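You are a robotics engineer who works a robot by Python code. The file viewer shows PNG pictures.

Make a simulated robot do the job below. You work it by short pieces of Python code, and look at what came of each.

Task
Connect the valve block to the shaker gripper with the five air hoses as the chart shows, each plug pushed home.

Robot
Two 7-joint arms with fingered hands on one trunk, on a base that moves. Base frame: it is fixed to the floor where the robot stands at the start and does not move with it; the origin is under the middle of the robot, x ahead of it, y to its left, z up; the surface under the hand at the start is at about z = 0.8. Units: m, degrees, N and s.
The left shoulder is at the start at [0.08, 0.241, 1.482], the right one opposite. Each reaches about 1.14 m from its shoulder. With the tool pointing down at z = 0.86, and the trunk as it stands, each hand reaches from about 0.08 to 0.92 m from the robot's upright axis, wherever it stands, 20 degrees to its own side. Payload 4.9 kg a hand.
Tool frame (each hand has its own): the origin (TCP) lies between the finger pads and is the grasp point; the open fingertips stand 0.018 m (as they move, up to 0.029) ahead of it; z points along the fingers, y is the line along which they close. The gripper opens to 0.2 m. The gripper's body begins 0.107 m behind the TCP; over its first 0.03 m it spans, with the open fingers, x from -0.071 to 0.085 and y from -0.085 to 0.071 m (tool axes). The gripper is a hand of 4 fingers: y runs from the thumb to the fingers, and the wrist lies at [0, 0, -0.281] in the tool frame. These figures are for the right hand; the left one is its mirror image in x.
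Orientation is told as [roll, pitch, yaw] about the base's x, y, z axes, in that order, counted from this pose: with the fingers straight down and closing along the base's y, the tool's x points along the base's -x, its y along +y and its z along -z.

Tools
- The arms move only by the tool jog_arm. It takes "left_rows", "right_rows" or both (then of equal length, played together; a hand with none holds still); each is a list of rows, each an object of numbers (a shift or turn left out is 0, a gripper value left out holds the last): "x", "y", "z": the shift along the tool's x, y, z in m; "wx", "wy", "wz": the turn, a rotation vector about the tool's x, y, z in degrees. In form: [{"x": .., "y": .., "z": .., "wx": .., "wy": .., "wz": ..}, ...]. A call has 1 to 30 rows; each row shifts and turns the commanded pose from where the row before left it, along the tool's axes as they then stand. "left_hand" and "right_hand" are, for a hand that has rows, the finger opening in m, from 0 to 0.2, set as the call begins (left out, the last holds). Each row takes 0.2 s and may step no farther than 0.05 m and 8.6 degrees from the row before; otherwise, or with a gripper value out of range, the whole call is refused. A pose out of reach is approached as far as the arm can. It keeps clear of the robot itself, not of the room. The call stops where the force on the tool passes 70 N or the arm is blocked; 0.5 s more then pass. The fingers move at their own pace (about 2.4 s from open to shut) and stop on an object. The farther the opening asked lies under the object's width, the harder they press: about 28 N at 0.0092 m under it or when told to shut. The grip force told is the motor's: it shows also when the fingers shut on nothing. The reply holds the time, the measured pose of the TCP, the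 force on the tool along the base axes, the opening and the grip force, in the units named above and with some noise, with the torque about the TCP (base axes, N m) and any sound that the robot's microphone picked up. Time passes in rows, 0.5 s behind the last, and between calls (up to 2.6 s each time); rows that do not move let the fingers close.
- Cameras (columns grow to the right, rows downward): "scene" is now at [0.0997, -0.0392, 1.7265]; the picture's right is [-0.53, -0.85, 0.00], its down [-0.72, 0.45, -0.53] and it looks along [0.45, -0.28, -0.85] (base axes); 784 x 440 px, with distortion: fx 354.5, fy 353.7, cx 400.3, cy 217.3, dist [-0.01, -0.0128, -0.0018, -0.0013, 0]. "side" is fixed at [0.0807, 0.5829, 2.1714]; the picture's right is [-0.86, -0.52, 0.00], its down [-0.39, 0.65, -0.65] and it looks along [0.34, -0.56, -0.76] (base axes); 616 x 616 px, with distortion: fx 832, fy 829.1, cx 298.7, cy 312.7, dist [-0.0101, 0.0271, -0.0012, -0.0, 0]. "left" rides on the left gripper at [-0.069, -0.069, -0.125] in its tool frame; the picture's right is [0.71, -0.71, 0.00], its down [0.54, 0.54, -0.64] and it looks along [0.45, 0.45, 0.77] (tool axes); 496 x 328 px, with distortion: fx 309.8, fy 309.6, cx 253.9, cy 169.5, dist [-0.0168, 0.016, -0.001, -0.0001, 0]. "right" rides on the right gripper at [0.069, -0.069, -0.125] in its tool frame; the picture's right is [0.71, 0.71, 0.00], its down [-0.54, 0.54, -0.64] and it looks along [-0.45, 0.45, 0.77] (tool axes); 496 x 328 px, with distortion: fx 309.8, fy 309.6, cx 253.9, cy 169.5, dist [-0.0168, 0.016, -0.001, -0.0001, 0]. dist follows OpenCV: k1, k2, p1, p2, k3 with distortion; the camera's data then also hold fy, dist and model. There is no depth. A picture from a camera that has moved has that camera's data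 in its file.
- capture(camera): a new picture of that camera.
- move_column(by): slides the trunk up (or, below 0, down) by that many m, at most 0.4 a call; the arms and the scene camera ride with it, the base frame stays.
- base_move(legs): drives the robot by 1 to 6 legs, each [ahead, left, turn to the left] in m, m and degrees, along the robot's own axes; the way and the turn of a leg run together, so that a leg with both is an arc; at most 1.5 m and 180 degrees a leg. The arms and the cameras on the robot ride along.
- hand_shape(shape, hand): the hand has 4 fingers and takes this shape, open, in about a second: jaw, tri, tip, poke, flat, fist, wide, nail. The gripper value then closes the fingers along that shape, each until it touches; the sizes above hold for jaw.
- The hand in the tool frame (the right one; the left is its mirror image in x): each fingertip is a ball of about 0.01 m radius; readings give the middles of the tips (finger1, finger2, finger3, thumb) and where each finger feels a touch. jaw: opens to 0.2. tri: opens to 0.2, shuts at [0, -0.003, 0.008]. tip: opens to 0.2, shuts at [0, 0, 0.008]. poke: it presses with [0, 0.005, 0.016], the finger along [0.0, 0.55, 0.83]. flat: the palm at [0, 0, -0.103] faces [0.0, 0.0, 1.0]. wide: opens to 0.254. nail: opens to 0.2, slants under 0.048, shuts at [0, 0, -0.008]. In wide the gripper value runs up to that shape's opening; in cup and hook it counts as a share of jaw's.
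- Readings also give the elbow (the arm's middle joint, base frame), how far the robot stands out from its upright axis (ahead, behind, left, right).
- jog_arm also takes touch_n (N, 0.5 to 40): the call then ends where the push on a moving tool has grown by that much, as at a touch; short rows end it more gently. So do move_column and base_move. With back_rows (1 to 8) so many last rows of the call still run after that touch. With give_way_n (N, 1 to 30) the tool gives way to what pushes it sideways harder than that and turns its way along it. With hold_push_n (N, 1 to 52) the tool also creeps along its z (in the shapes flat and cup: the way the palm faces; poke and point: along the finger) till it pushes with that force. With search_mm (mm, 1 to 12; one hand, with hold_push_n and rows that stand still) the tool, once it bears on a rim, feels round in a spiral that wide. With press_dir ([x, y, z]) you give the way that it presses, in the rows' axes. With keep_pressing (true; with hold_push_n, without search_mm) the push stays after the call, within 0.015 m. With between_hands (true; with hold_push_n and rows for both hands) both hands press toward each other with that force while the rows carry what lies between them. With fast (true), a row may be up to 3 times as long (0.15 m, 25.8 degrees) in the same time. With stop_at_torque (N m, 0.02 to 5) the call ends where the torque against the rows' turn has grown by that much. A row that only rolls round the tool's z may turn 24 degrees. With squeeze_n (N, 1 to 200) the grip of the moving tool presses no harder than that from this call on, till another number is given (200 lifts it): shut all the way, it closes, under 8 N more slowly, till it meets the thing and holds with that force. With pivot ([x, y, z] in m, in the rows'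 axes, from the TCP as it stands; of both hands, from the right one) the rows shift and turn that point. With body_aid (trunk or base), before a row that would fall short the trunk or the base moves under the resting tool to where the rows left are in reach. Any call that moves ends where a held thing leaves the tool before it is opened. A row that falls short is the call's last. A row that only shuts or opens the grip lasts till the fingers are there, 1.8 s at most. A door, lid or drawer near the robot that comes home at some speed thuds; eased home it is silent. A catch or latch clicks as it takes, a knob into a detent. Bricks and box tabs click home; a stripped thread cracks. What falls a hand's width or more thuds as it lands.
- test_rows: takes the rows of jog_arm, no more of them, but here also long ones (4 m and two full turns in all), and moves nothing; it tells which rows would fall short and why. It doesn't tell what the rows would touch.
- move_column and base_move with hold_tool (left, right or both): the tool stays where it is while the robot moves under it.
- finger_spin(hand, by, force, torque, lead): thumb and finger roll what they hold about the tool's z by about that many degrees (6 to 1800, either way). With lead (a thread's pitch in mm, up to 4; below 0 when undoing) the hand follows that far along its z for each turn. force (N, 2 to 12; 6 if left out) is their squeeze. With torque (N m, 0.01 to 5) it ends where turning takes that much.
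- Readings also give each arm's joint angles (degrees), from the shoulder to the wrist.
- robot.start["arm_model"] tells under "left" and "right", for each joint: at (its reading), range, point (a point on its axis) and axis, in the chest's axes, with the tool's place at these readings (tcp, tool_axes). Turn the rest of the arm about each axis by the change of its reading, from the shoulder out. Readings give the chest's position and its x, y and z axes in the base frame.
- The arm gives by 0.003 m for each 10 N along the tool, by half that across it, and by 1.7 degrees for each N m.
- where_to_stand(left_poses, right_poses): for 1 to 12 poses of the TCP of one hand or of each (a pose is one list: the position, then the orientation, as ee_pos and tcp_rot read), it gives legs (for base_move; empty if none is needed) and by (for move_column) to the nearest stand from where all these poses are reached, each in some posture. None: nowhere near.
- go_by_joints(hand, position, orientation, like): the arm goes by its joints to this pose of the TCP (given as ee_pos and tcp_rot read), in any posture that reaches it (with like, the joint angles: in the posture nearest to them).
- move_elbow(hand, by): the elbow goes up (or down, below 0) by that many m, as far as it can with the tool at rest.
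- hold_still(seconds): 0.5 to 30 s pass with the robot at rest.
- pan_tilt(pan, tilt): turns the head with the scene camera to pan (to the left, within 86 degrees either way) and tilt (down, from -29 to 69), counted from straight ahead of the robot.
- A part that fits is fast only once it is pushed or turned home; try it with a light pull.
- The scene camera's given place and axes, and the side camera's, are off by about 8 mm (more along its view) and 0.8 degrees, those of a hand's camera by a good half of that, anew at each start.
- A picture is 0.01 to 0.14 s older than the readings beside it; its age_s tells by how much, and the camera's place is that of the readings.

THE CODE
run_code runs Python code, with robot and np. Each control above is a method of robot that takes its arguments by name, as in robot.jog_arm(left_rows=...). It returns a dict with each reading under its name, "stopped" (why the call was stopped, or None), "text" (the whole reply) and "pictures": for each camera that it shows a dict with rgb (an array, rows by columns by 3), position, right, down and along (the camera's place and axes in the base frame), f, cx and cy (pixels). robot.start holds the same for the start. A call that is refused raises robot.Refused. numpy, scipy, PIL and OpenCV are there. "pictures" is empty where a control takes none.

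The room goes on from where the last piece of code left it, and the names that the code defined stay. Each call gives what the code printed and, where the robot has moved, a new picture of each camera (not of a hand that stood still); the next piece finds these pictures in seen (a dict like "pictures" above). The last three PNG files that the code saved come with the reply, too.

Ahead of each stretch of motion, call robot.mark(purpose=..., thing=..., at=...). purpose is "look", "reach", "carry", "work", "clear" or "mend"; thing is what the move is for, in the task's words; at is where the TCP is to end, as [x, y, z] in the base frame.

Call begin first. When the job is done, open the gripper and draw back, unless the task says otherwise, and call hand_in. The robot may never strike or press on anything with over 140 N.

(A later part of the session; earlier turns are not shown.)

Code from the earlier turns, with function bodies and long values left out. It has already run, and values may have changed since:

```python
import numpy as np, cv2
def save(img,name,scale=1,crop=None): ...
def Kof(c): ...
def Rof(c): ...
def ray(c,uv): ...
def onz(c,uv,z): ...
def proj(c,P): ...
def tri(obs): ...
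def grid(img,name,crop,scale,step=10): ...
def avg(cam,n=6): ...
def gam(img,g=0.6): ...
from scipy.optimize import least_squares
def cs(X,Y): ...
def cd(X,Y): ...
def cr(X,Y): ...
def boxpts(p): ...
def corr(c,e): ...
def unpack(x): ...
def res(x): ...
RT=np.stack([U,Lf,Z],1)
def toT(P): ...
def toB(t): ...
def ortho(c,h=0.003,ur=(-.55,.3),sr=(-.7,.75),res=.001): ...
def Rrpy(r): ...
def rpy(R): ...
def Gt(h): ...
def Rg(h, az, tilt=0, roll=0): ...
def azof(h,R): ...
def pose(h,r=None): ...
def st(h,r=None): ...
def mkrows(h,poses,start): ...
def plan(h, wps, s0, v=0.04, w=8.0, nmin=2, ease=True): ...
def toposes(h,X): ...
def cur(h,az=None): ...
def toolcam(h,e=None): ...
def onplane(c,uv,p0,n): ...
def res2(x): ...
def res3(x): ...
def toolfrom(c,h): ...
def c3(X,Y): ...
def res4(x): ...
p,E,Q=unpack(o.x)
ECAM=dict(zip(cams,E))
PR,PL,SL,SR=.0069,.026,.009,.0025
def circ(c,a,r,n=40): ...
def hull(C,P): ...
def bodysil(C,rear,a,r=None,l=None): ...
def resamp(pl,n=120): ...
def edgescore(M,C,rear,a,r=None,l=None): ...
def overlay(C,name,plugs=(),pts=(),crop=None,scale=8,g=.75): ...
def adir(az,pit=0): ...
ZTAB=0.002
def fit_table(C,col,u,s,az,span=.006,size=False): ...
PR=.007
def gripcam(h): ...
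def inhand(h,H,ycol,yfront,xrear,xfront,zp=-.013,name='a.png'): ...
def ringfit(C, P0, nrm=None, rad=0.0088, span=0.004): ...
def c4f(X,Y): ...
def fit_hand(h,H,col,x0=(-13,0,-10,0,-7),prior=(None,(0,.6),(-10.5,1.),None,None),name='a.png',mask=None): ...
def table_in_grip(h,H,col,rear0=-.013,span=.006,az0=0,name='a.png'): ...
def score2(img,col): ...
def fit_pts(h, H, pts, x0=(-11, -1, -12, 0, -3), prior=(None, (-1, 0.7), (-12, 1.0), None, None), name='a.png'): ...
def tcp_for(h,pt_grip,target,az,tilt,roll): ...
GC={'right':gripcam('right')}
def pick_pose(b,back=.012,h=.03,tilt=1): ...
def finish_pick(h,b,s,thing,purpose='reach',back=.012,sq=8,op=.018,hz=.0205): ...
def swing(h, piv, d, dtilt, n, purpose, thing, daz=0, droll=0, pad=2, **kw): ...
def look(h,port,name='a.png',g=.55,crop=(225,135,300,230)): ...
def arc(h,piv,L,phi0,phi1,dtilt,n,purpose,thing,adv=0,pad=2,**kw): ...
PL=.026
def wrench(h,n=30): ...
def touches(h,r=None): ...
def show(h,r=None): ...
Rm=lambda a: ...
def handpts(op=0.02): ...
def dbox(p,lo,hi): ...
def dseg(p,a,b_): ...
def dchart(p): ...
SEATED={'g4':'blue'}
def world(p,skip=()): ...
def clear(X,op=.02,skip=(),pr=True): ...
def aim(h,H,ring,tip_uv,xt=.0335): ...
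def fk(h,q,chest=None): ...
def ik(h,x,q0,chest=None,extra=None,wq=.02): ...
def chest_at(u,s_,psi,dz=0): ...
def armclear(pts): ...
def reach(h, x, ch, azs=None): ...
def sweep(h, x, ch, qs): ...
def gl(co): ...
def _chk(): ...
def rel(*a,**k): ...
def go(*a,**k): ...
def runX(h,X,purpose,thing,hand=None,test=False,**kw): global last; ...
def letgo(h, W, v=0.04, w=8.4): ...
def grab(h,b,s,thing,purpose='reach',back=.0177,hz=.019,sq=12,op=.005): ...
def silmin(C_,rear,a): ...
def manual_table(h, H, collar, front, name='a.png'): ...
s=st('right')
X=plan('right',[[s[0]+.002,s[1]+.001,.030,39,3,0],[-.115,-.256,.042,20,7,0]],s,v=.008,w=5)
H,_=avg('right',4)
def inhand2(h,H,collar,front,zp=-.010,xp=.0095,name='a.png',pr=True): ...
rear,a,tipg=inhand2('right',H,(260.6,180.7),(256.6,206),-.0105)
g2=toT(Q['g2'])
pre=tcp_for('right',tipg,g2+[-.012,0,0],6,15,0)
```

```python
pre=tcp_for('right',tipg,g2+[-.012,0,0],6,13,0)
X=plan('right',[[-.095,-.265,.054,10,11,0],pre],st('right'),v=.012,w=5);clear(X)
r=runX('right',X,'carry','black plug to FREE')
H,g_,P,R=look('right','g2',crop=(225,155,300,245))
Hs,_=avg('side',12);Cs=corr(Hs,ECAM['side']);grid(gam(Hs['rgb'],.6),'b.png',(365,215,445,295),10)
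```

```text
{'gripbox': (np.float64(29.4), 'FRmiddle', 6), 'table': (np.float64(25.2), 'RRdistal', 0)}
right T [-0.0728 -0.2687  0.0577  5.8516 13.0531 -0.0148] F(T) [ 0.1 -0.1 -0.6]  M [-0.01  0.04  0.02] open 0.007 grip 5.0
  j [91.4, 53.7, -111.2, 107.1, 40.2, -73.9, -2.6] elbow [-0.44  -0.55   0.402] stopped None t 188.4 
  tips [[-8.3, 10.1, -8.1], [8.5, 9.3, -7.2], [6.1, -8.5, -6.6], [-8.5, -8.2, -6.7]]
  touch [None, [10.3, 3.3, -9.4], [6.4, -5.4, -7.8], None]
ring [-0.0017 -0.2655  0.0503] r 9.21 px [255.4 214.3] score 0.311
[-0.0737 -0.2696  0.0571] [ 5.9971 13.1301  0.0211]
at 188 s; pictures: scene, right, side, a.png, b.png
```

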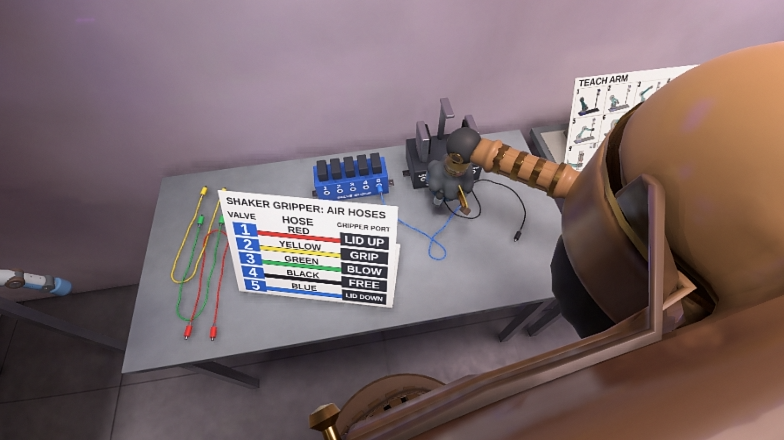

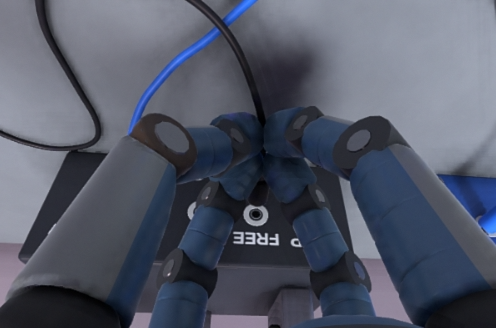

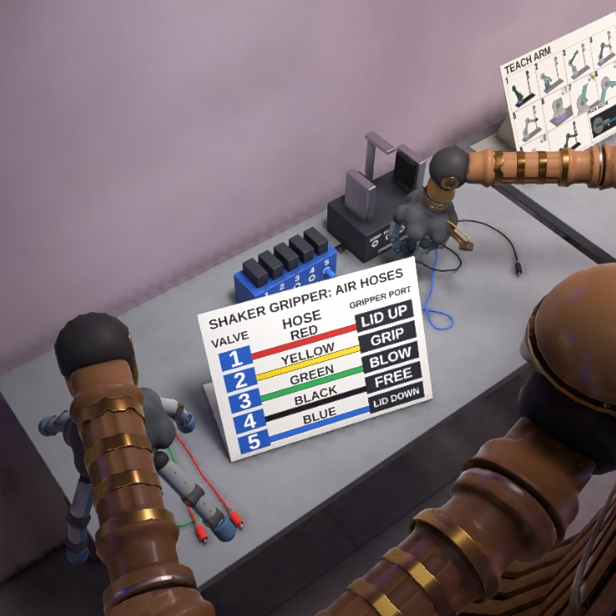

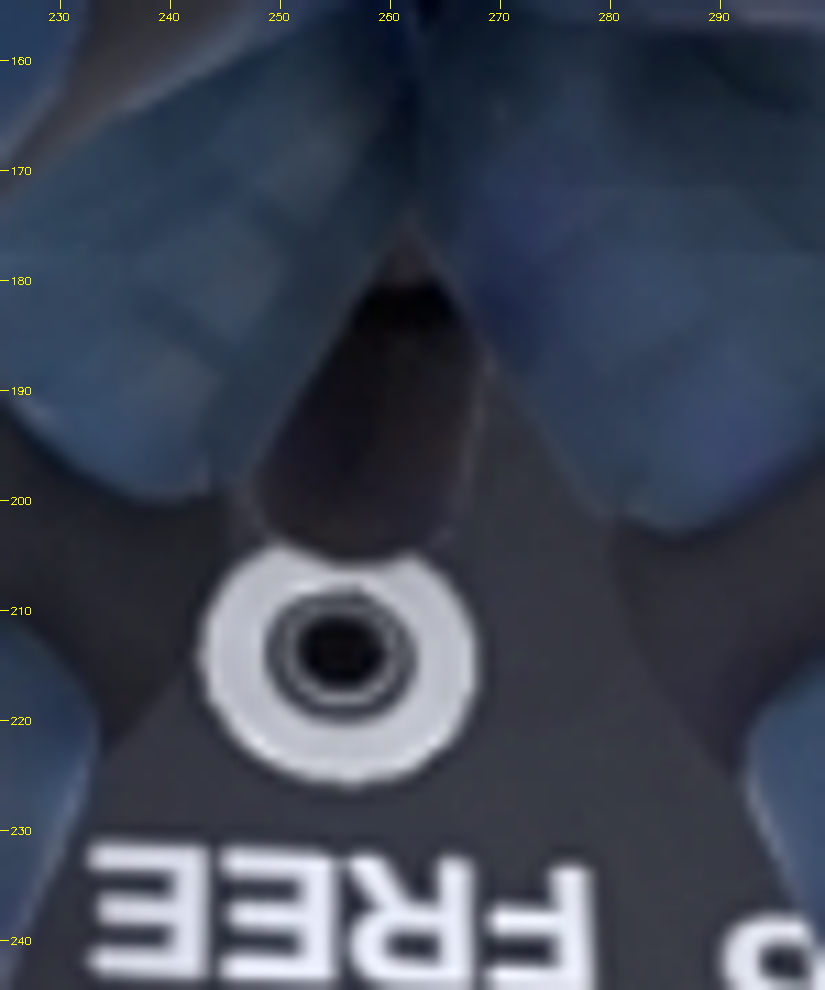

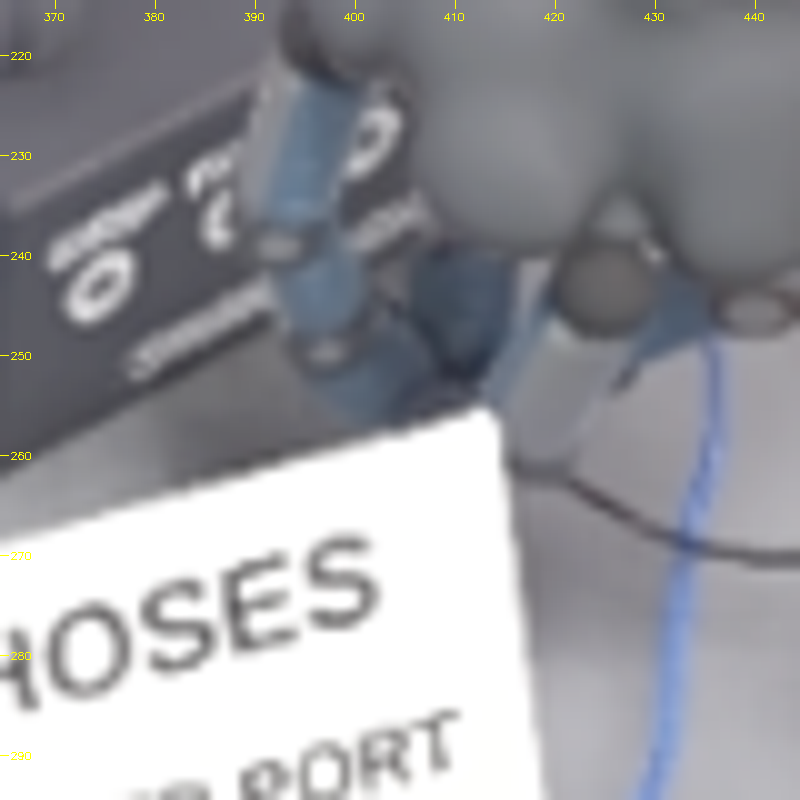

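```python
g,d=aim('right',H,g_,(255.2,203.6),.0548)
d=d-[.0008,0,0]
r=rel('right',[list(d*.45),list(d*.35),list(d*.2),[0,0,0],[0,0,0]],'carry','black plug to FREE')
H,g_,P,R=look('right','g2',crop=(225,155,300,245))
```

```text
tip in grip [ 54.8  -3.6 -20.7] tip T [-0.0155 -0.2671  0.0494] to mouth (mm) [13.8  1.6  0.9]
right T [-0.0604 -0.268   0.059   5.8516 13.0531 -0.0148] F(T) [-1.5 -0.1 -0.1] mean M [-0.    0.03  0.01] open 0.007 grip 6.6
  j [89.7, 53.8, -109.6, 105.4, 41.1, -73.9, -3.2] elbow [-0.432 -0.548  0.403] stopped None t 189.4 
  tips [[-8.3, 10.1, -8.1], [8.5, 9.3, -7.2], [6.1, -8.5, -6.6], [-8.5, -8.2, -6.7]]
  touch [None, [10.6, 3.7, -9.6], [8.1, -4.9, -9.4], None]
ring [-0.0017 -0.265   0.0523] r 8.53 px [256.2 203.4] score 0.116
[-0.0592 -0.2681  0.0599] [ 6.0303 13.1047 -0.0577]
at 189 s; pictures: scene, right, side, a.png
```

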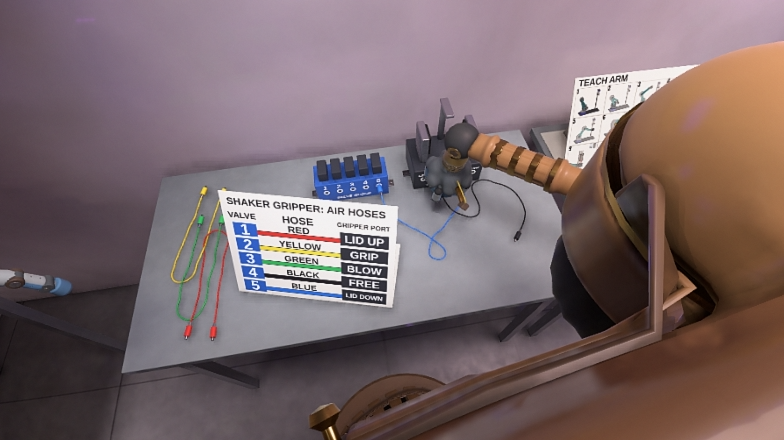

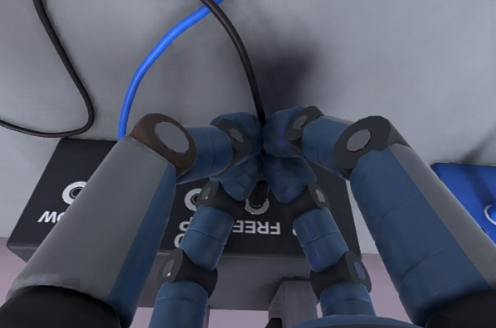

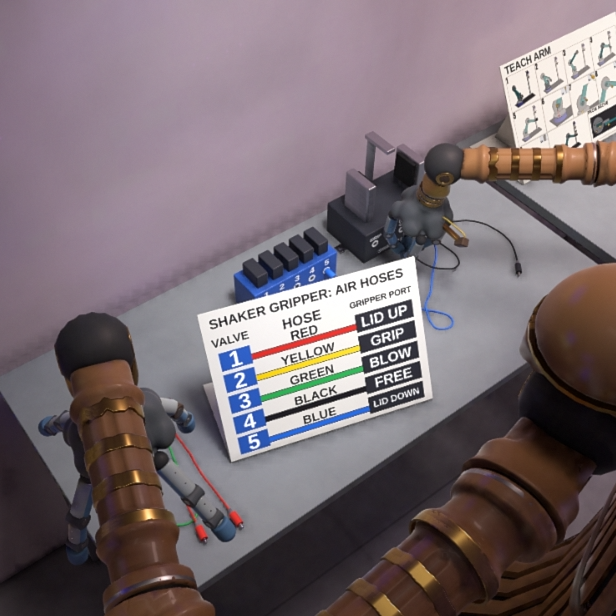

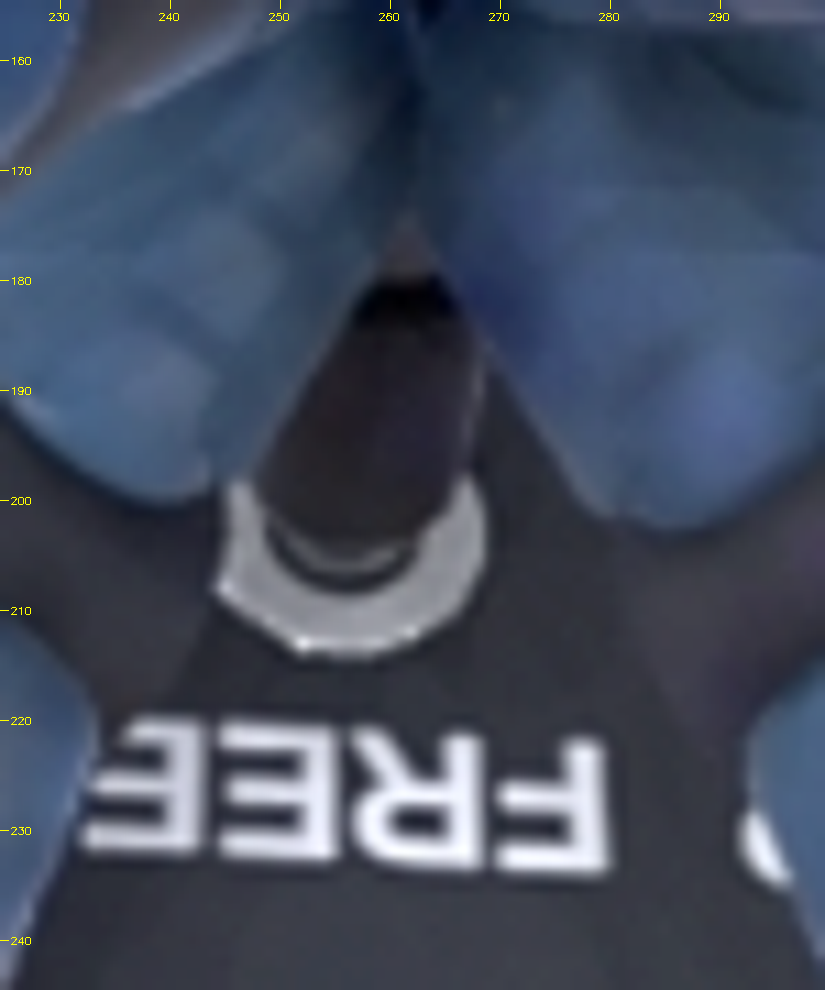

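```python
r=rel('right',[[.002,.0003,-.0006],[.002,.0002,-.0004],[.002,0,0],[0,0,0],[0,0,0]],'work','black plug into FREE')
H,g_,P,R=look('right','g2',crop=(225,155,300,245))
```

```text
right T [-0.0554 -0.2659  0.0576  5.9682 13.1229 -0.0884] F(T) [-6.3 -0.2 -0. ] mean M [-0.03  0.06  0.02] open 0.0055 grip 11.8
  j [88.9, 53.6, -109.2, 104.6, 41.0, -73.8, -3.3] elbow [-0.429 -0.548  0.401] stopped None t 190.8 
  tips [[-9.2, 8.2, -7.2], [7.1, 10.0, -6.9], [4.7, -7.8, -7.4], [-7.5, -8.1, -7.8]]
  touch [None, [9.2, 4.7, -10.3], [4.7, -5.8, -8.7], None]
ring [-0.0017 -0.2657  0.0522] r 8.72 px [254.6 201.6] score 0.079
[-0.0543 -0.2671  0.0581] [ 5.8717 13.2097 -0.0743]
at 191 s; pictures: scene, right, side, a.png
```

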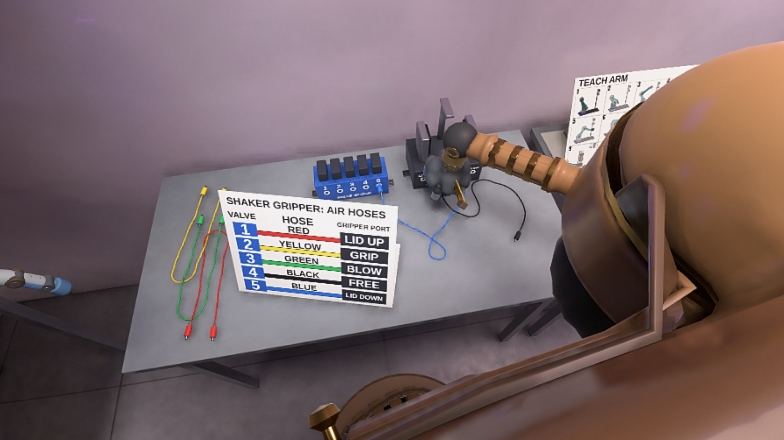

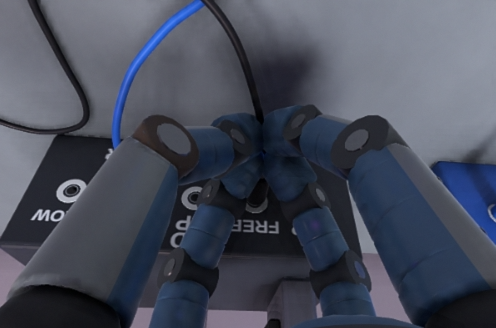

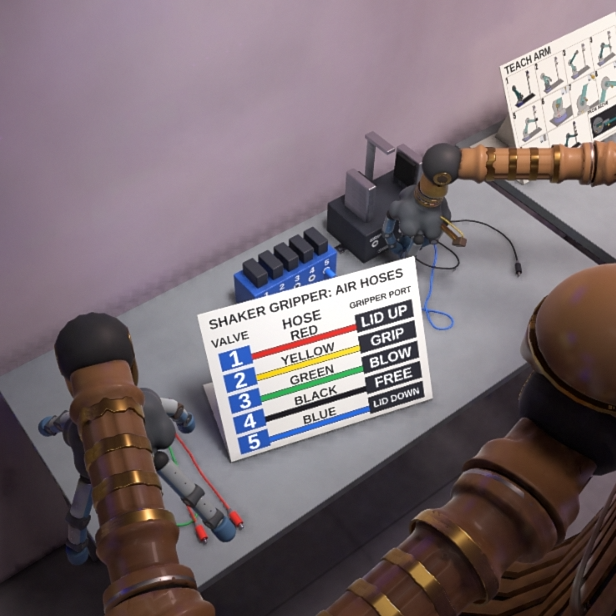

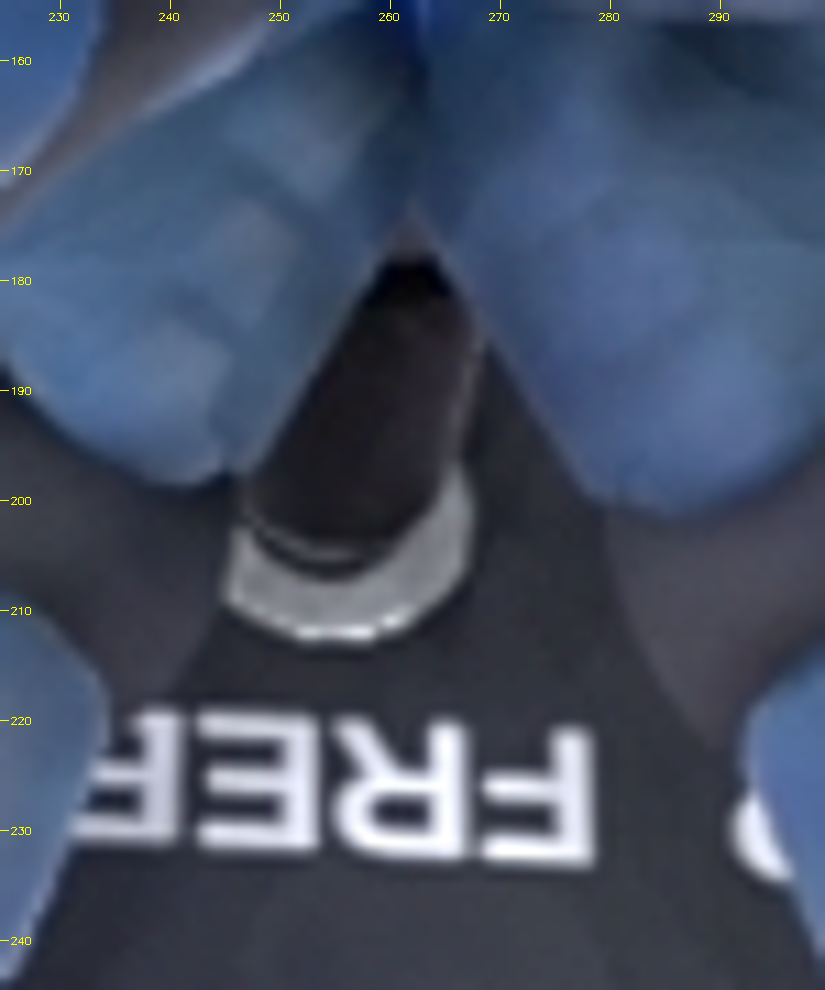

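```python
r=rel('right',[[.002,-.0005,.0005],[.002,-.0003,.0003],[.002,0,0],[0,0,0],[0,0,0]],'work','black plug into FREE',squeeze_n=15)
H,g_,P,R=look('right','g2',crop=(225,155,300,245))
```

```text
right T [-0.0519 -0.2663  0.0591  6.0351 12.9126 -0.012 ] F(T) [-12.   -0.3  -0.3] mean M [0.04 0.1  0.02] open 0.0056 grip 15.3
  j [88.3, 53.7, -108.6, 103.9, 41.5, -73.8, -3.7] elbow [-0.425 -0.547  0.401] stopped None t 191.9 
  tips [[-9.9, 7.2, -8.6], [5.8, 10.5, -6.6], [3.8, -7.1, -6.7], [-6.9, -7.9, -7.2]]
  touch [None, [7.3, 3.3, -9.7], None, None]
ring [-0.0017 -0.2648  0.0505] r 8.98 px [255.8 197.3] score 0.055
[-0.0514 -0.2667  0.0583] [ 5.9803 13.0116 -0.0962]
at 192 s; pictures: scene, right, side, a.png
```

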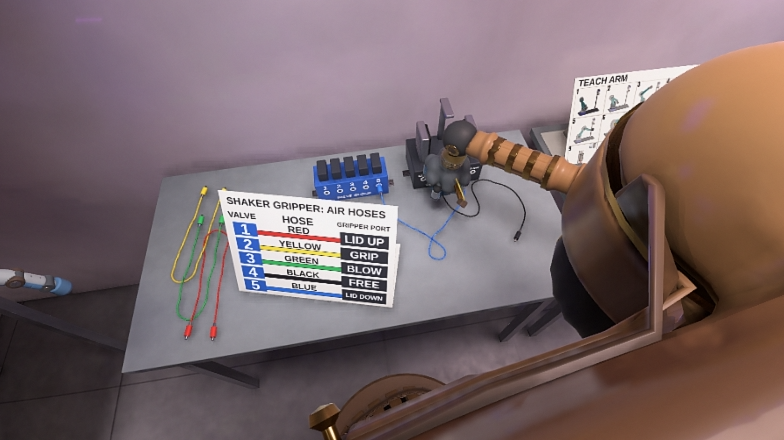

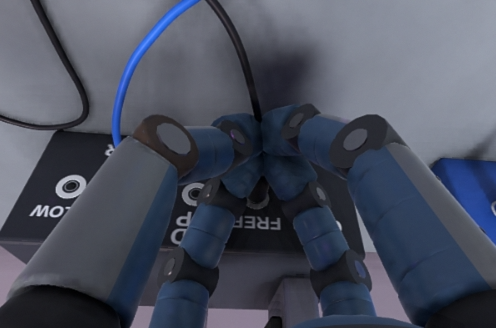

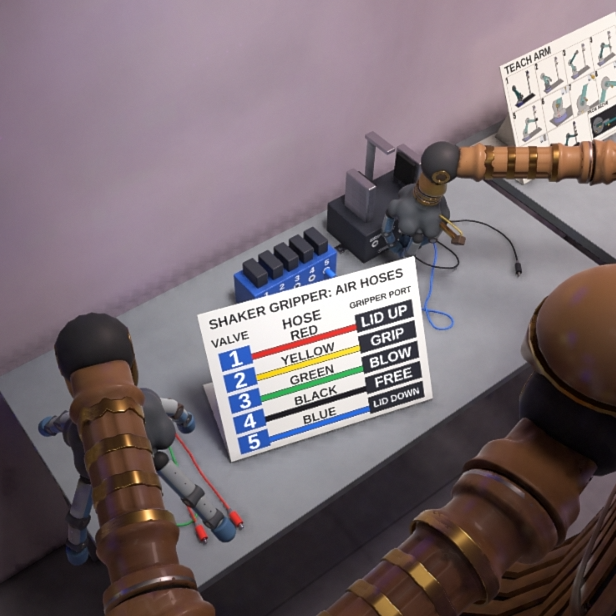

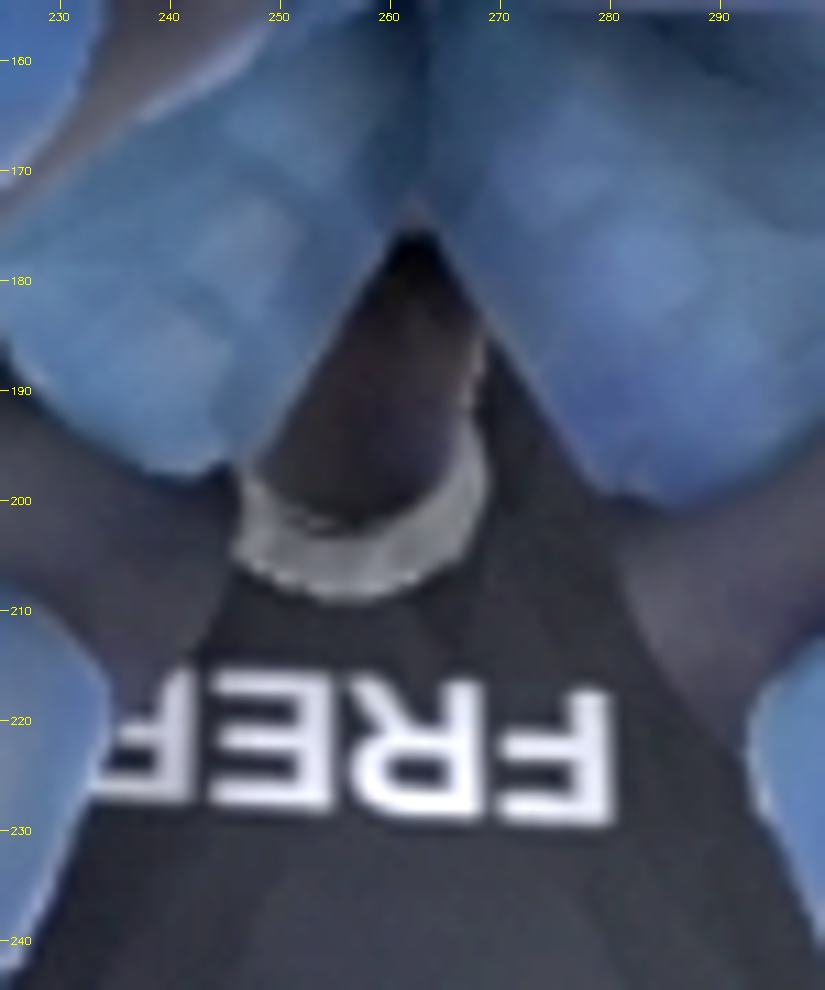

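```python
r=rel('right',[[.002,-.0003,0],[.002,0,0],[.0015,0,0],[0,0,0],[0,0,0]],'work','black plug into FREE',squeeze_n=18)
H,g_,P,R=look('right','g2',crop=(225,155,300,245))
```

```text
right T [-0.0469 -0.2673  0.0587  6.0351 12.9126 -0.012 ] F(T) [-14.   -0.4   0.1] mean M [0.   0.13 0.03] open 0.0055 grip 18.3
  j [87.6, 53.8, -108.0, 103.1, 41.9, -73.8, -4.0] elbow [-0.418 -0.542  0.403] stopped None t 193.2 HEARD snap
  tips [[-10.3, 6.4, -7.2], [5.0, 9.5, -6.6], [3.8, -7.1, -6.7], [-6.9, -7.9, -7.2]]
  touch [None, [6.8, 3.1, -8.9], None, None]
ring [-0.0017 -0.2659  0.0513] r 8.84 px [256.3 193.1] score 0.032
[-0.0458 -0.2677  0.0589] [ 6.0254 13.036  -0.071 ]
at 193 s; pictures: scene, right, side, a.png
```

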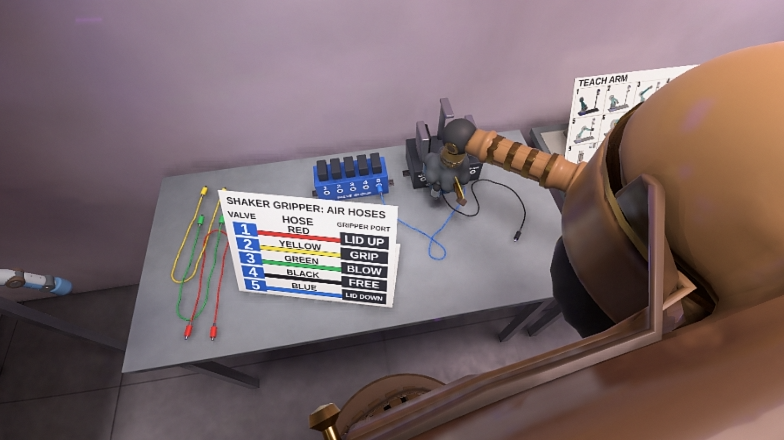

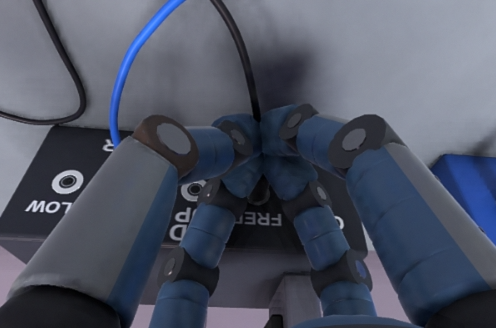

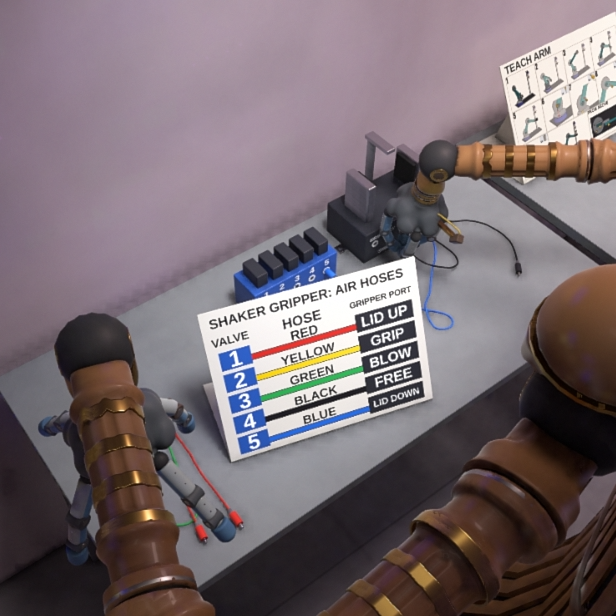

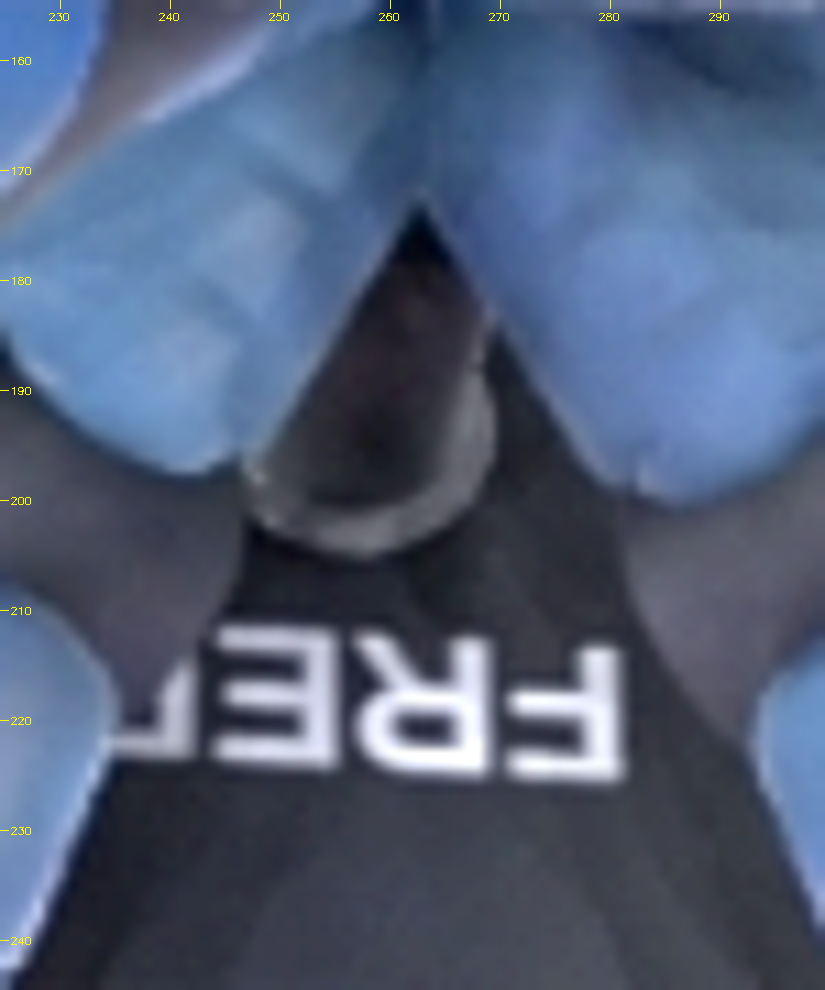

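```python
SEATED['g2']='black'
r=rel('right',[[-.005,0,0],[-.005,0,0],[-.0035,0,0],[0,0,0],[0,0,0]],'work','light pull on the black plug in FREE')
H,g_,P,R=look('right','g2',crop=(225,155,300,245))
Hs,_=avg('side',12);Cs=corr(Hs,ECAM['side'])
p=toT(onz(Cs,(517,263),.809));print(p)
bk=fit_table(Cs,'black',p[0],p[1],137,span=.006);overlay(Cs,'b.png',[(toB([bk[0],bk[1],ZTAB+PR]),RT@adir(bk[2]))])
```

```text
right T [-0.052  -0.2682  0.0593  5.9196 13.5442 -0.0973] F(T) [ 5.7  1.4 -0.8] mean M [ 0.   -0.06 -0.04] open 0.0055 grip 18.1
  j [89.2, 53.7, -109.0, 104.8, 40.8, -73.6, -3.5] elbow [-0.43  -0.545  0.401] stopped None t 194.4 
  tips [[-9.1, 6.4, -7.1], [6.6, 8.5, -6.8], [5.7, -8.2, -7.2], [-7.4, -5.8, -6.9]]
  touch [None, None, None, None]
ring [-0.0017 -0.2647  0.0514] r 9.11 px [257.  196.1] score 0.064
[-0.0515 -0.2674  0.0597] [ 5.9179 13.5597 -0.0835]
[-0.2164 -0.4757  0.009 ]
plug rear u,s,az [-219.07 -473.31  139.12] score 0.205
at 194 s; pictures: scene, right, side, a.png, b.png
```

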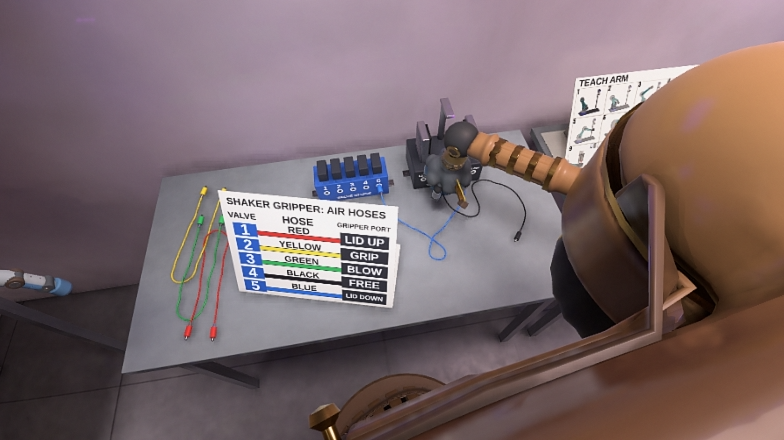

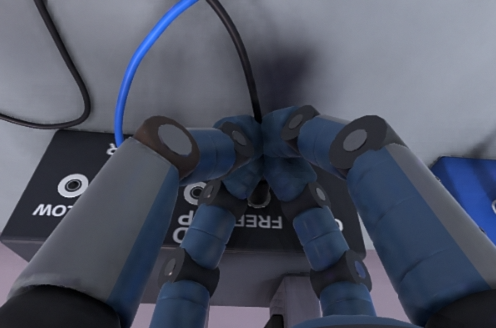

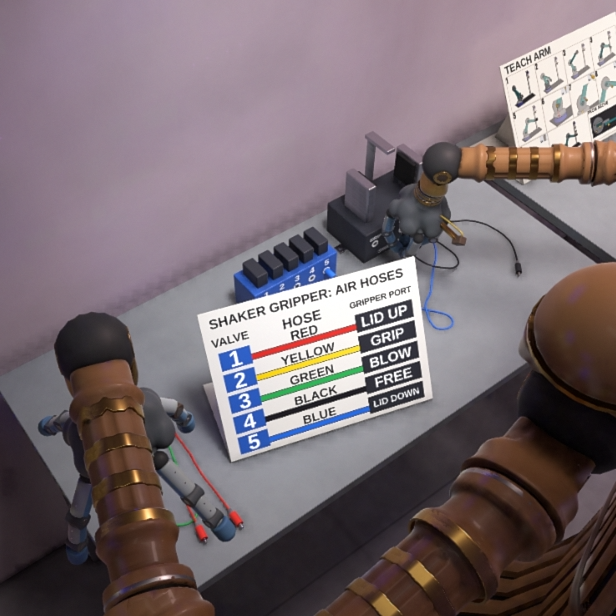

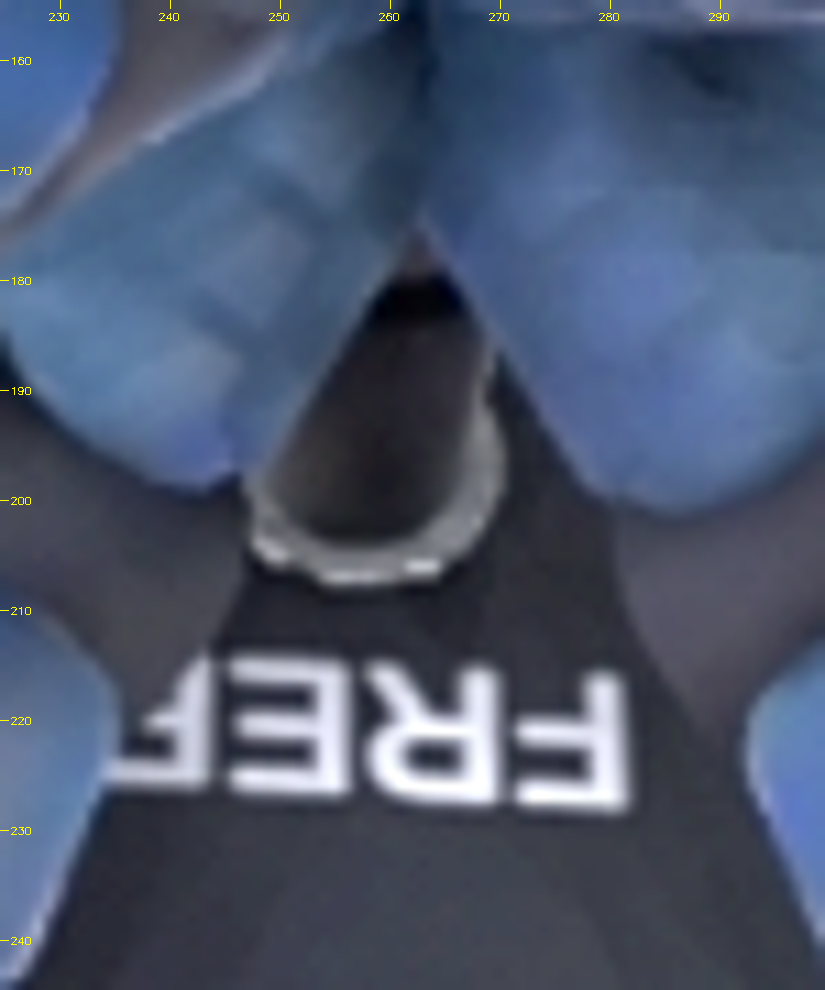

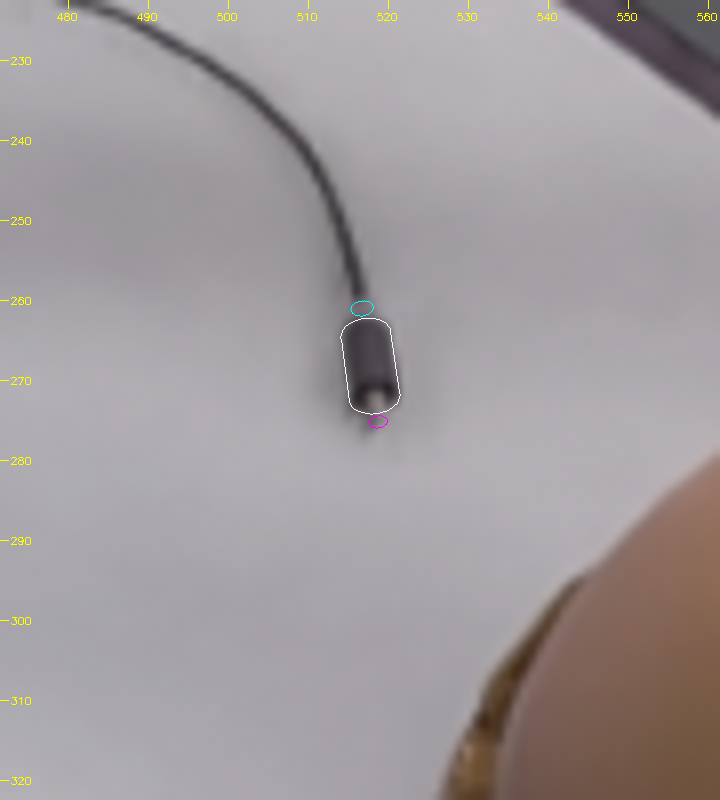

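```python
bk=(bk[0]+.0035,bk[1]-.0015,bk[2]);t=np.array([bk[0],bk[1],0])-adir(bk[2])*.024
X=letgo('right',[[-.08,-.28,.10,15,10],[-.15,-.42,.10,85,3],[t[0],t[1],.052,bk[2],0]]);clear(X,op=.026);print(len(X),runX('right',X,'','',test=True)[:200])
r=runX('right',X[:7],'clear','black plug in FREE',hand=.026) if False else None
def flow(h,X,k,m1,m2,hand=None,**kw):
    # one path, marked in two stretches
    r=runX(h,X[:k],*m1,hand=hand,**kw)
    return r if r['stopped'] else runX(h,X[k:],*m2,**kw)
r=runX('right',X,'reach','black plug for valve 4',hand=.026)
H,_=avg('right',6)
b,c,s=table_in_grip('right',H,'black',rear0=.024,span=.006)
```

```text
{'gripbox': (np.float64(10.0), 'FRmiddle', 0), 'table': (np.float64(35.0), 'FLdistal', 22), 'g4': (np.float64(39.8), 'FRdistal', 0), 'g2': (np.float64(5.9), 'FLdistal', 0)}
23 every row is in reach
right fingertips at the last pose, as now bent (base frame): [[0.341, -0.847, 0.845], [0.331, -0.834, 0.845], [0.347, -0.828, 0.845], [0.352, -0.839, 0.845]]
right T [ -0.2005  -0.4909   0.0507 139.1001   0.1414  -0.    ] F(T) [-0.1  0.1 -0.3]  M [-0.01 -0.02 -0.01] open 0.0266 grip 0.0
  j [99.2, 83.1, -132.4, 105.7, 68.0, -52.2, -145.6] elbow [-0.479 -0.659  0.599] stopped None t 201.7 
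  tips [[-16.4, 15.8, -7.8], [16.5, 16.5, -8.2], [16.2, -16.6, -7.3], [-16.6, -16.2, -8.6]]
  touch [None, None, None, None]
plug rear u,s,az [-215.72 -476.14  139.33] score 0.124
tool [ -0.2     -0.4928   0.0512 139.067    0.0679   0.0129] centre in grip frame [ 35.7  -2.2 -42.3] yaw 0.3
at 202 s; pictures: scene, right, side, a.png
```

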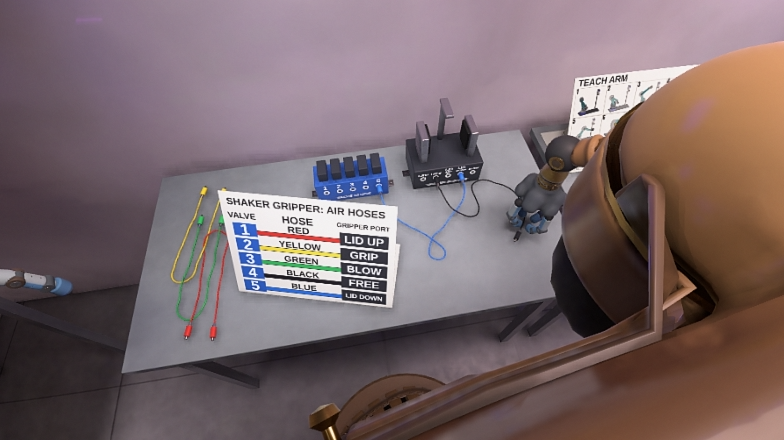

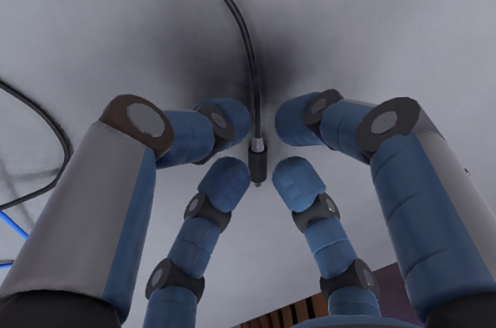

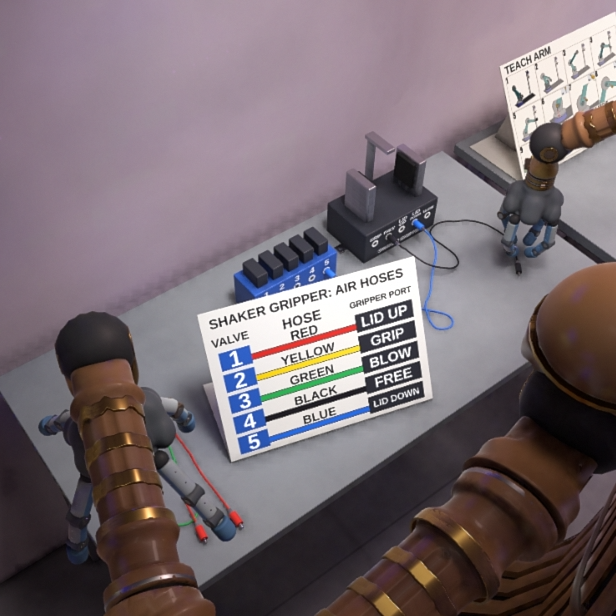

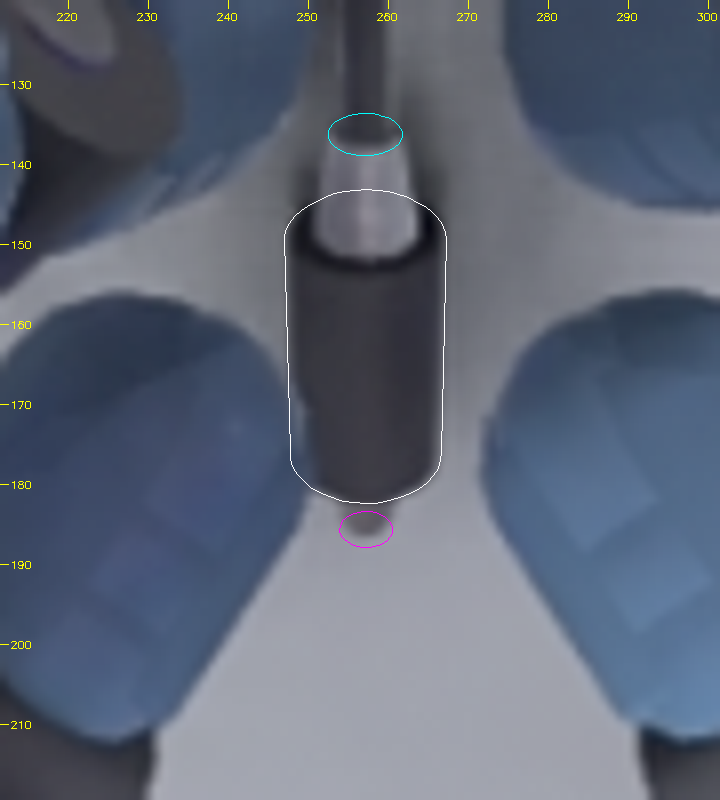

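```python
grab('right',b,s,'black plug for valve 4',back=.0195,hz=.018,sq=12,op=.006)
r=rel('right',[[0,0,0]]*3,'reach','black plug for valve 4',hand=0.,squeeze_n=12)
H,_=avg('right',4);grid(gam(H['rgb'],.5),'a.png',(190,70,330,260),5)
```

```text
right T [ -0.2008  -0.4857   0.0192 139.5      0.2121   0.0707] F(T) [1.2 1.  1.5]  M [-0.03 -0.02  0.01] open 0.0269 grip 0.0
  j [98.2, 80.2, -133.9, 102.7, 66.1, -51.0, -145.8] elbow [-0.467 -0.651  0.572] stopped None t 203.0 
  tips [[-16.4, 15.8, -7.8], [16.5, 16.5, -8.2], [16.2, -16.6, -7.3], [-16.6, -16.2, -8.6]]
  touch [None, None, None, [-18.0, -16.1, -20.2]]
right T [ -0.2035  -0.4861   0.0202 139.5      0.2121   0.0707] F(T) [-0.   0.   1.4] mean M [ 0.02  0.01 -0.02] open 0.0076 grip 0.1
  j [98.2, 80.2, -133.9, 102.8, 66.1, -51.0, -145.8] elbow [-0.47  -0.651  0.575] stopped None t 204.5 
  tips [[-8.3, 7.7, -7.7], [8.3, 8.3, -8.3], [7.9, -8.2, -7.4], [-9.4, -9.0, -8.6]]
  touch [None, None, [5.2, -4.8, -10.2], None]
right T [ -0.2007  -0.4865   0.0237 139.5      0.0707   0.0707] F(T) [ 1.  -1.1  8.5] mean M [0.02 0.02 0.  ] open 0.0001 grip 12.3
  j [98.2, 80.5, -133.7, 103.0, 66.2, -51.1, -145.8] elbow [-0.471 -0.651  0.576] stopped None t 206.2 
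  tips [[-5.9, 6.9, -13.0], [6.8, 5.8, -12.3], [6.5, -4.9, -12.0], [-7.1, -7.1, -12.8]]
  touch [None, None, None, None]
at 206 s; pictures: scene, right, side, a.png
```

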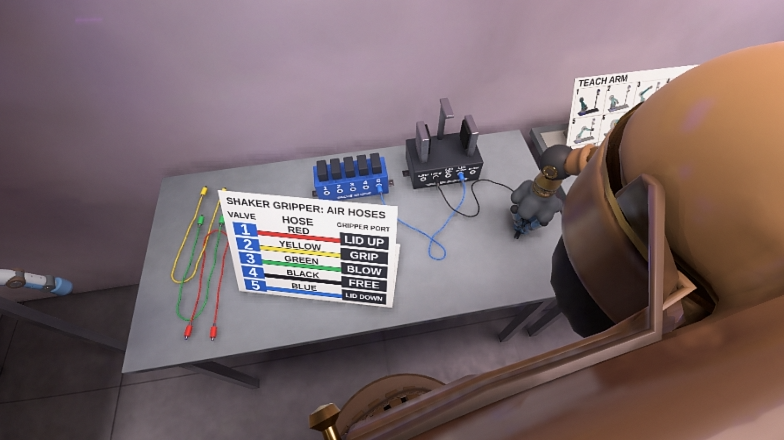

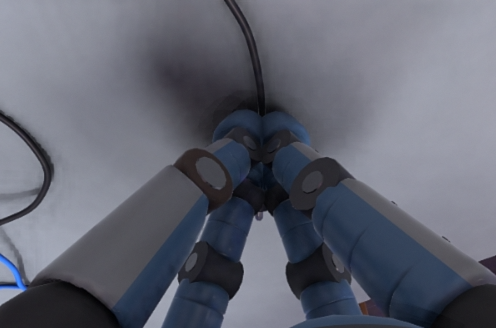

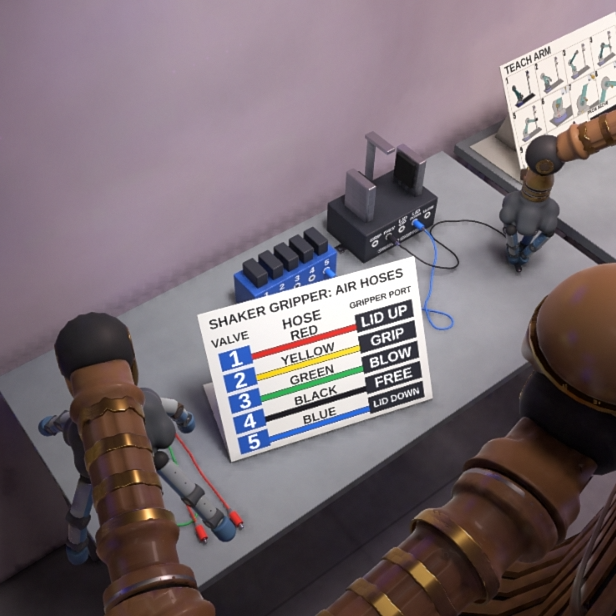

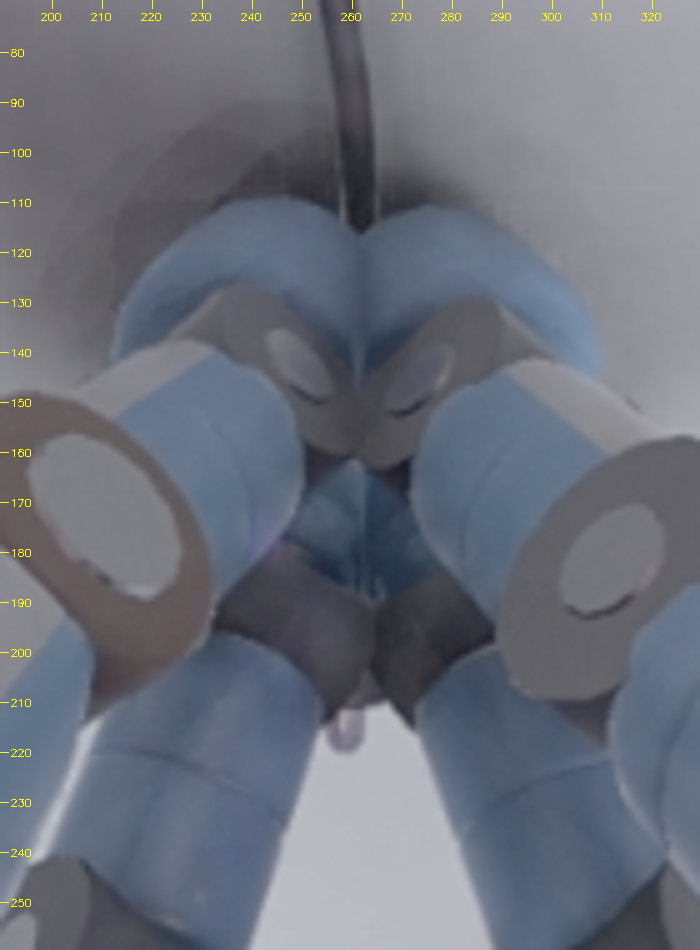

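```python
r=rel('right',[[0,0,0]]*4,'mend','black plug for valve 4, hooking the hose',hand=.0035,squeeze_n=12)
H,_=avg('right',4);grid(gam(H['rgb'],.5),'a.png',(190,70,330,260),5)
```

```text
right T [ -0.2007  -0.4866   0.0237 139.5001   0.1414  -0.    ] F(T) [ 1.2 -1.2 10.3] mean M [ 0.02  0.01 -0.02] open 0.0001 grip 11.7
  j [98.2, 80.5, -133.7, 103.0, 66.3, -51.1, -145.8] elbow [-0.471 -0.651  0.576] stopped None t 211.9 
  tips [[-5.9, 6.9, -13.0], [6.8, 5.8, -12.3], [6.5, -4.9, -12.0], [-7.1, -7.1, -12.8]]
  touch [None, None, None, None]
at 215 s; pictures: scene, side, a.png
```

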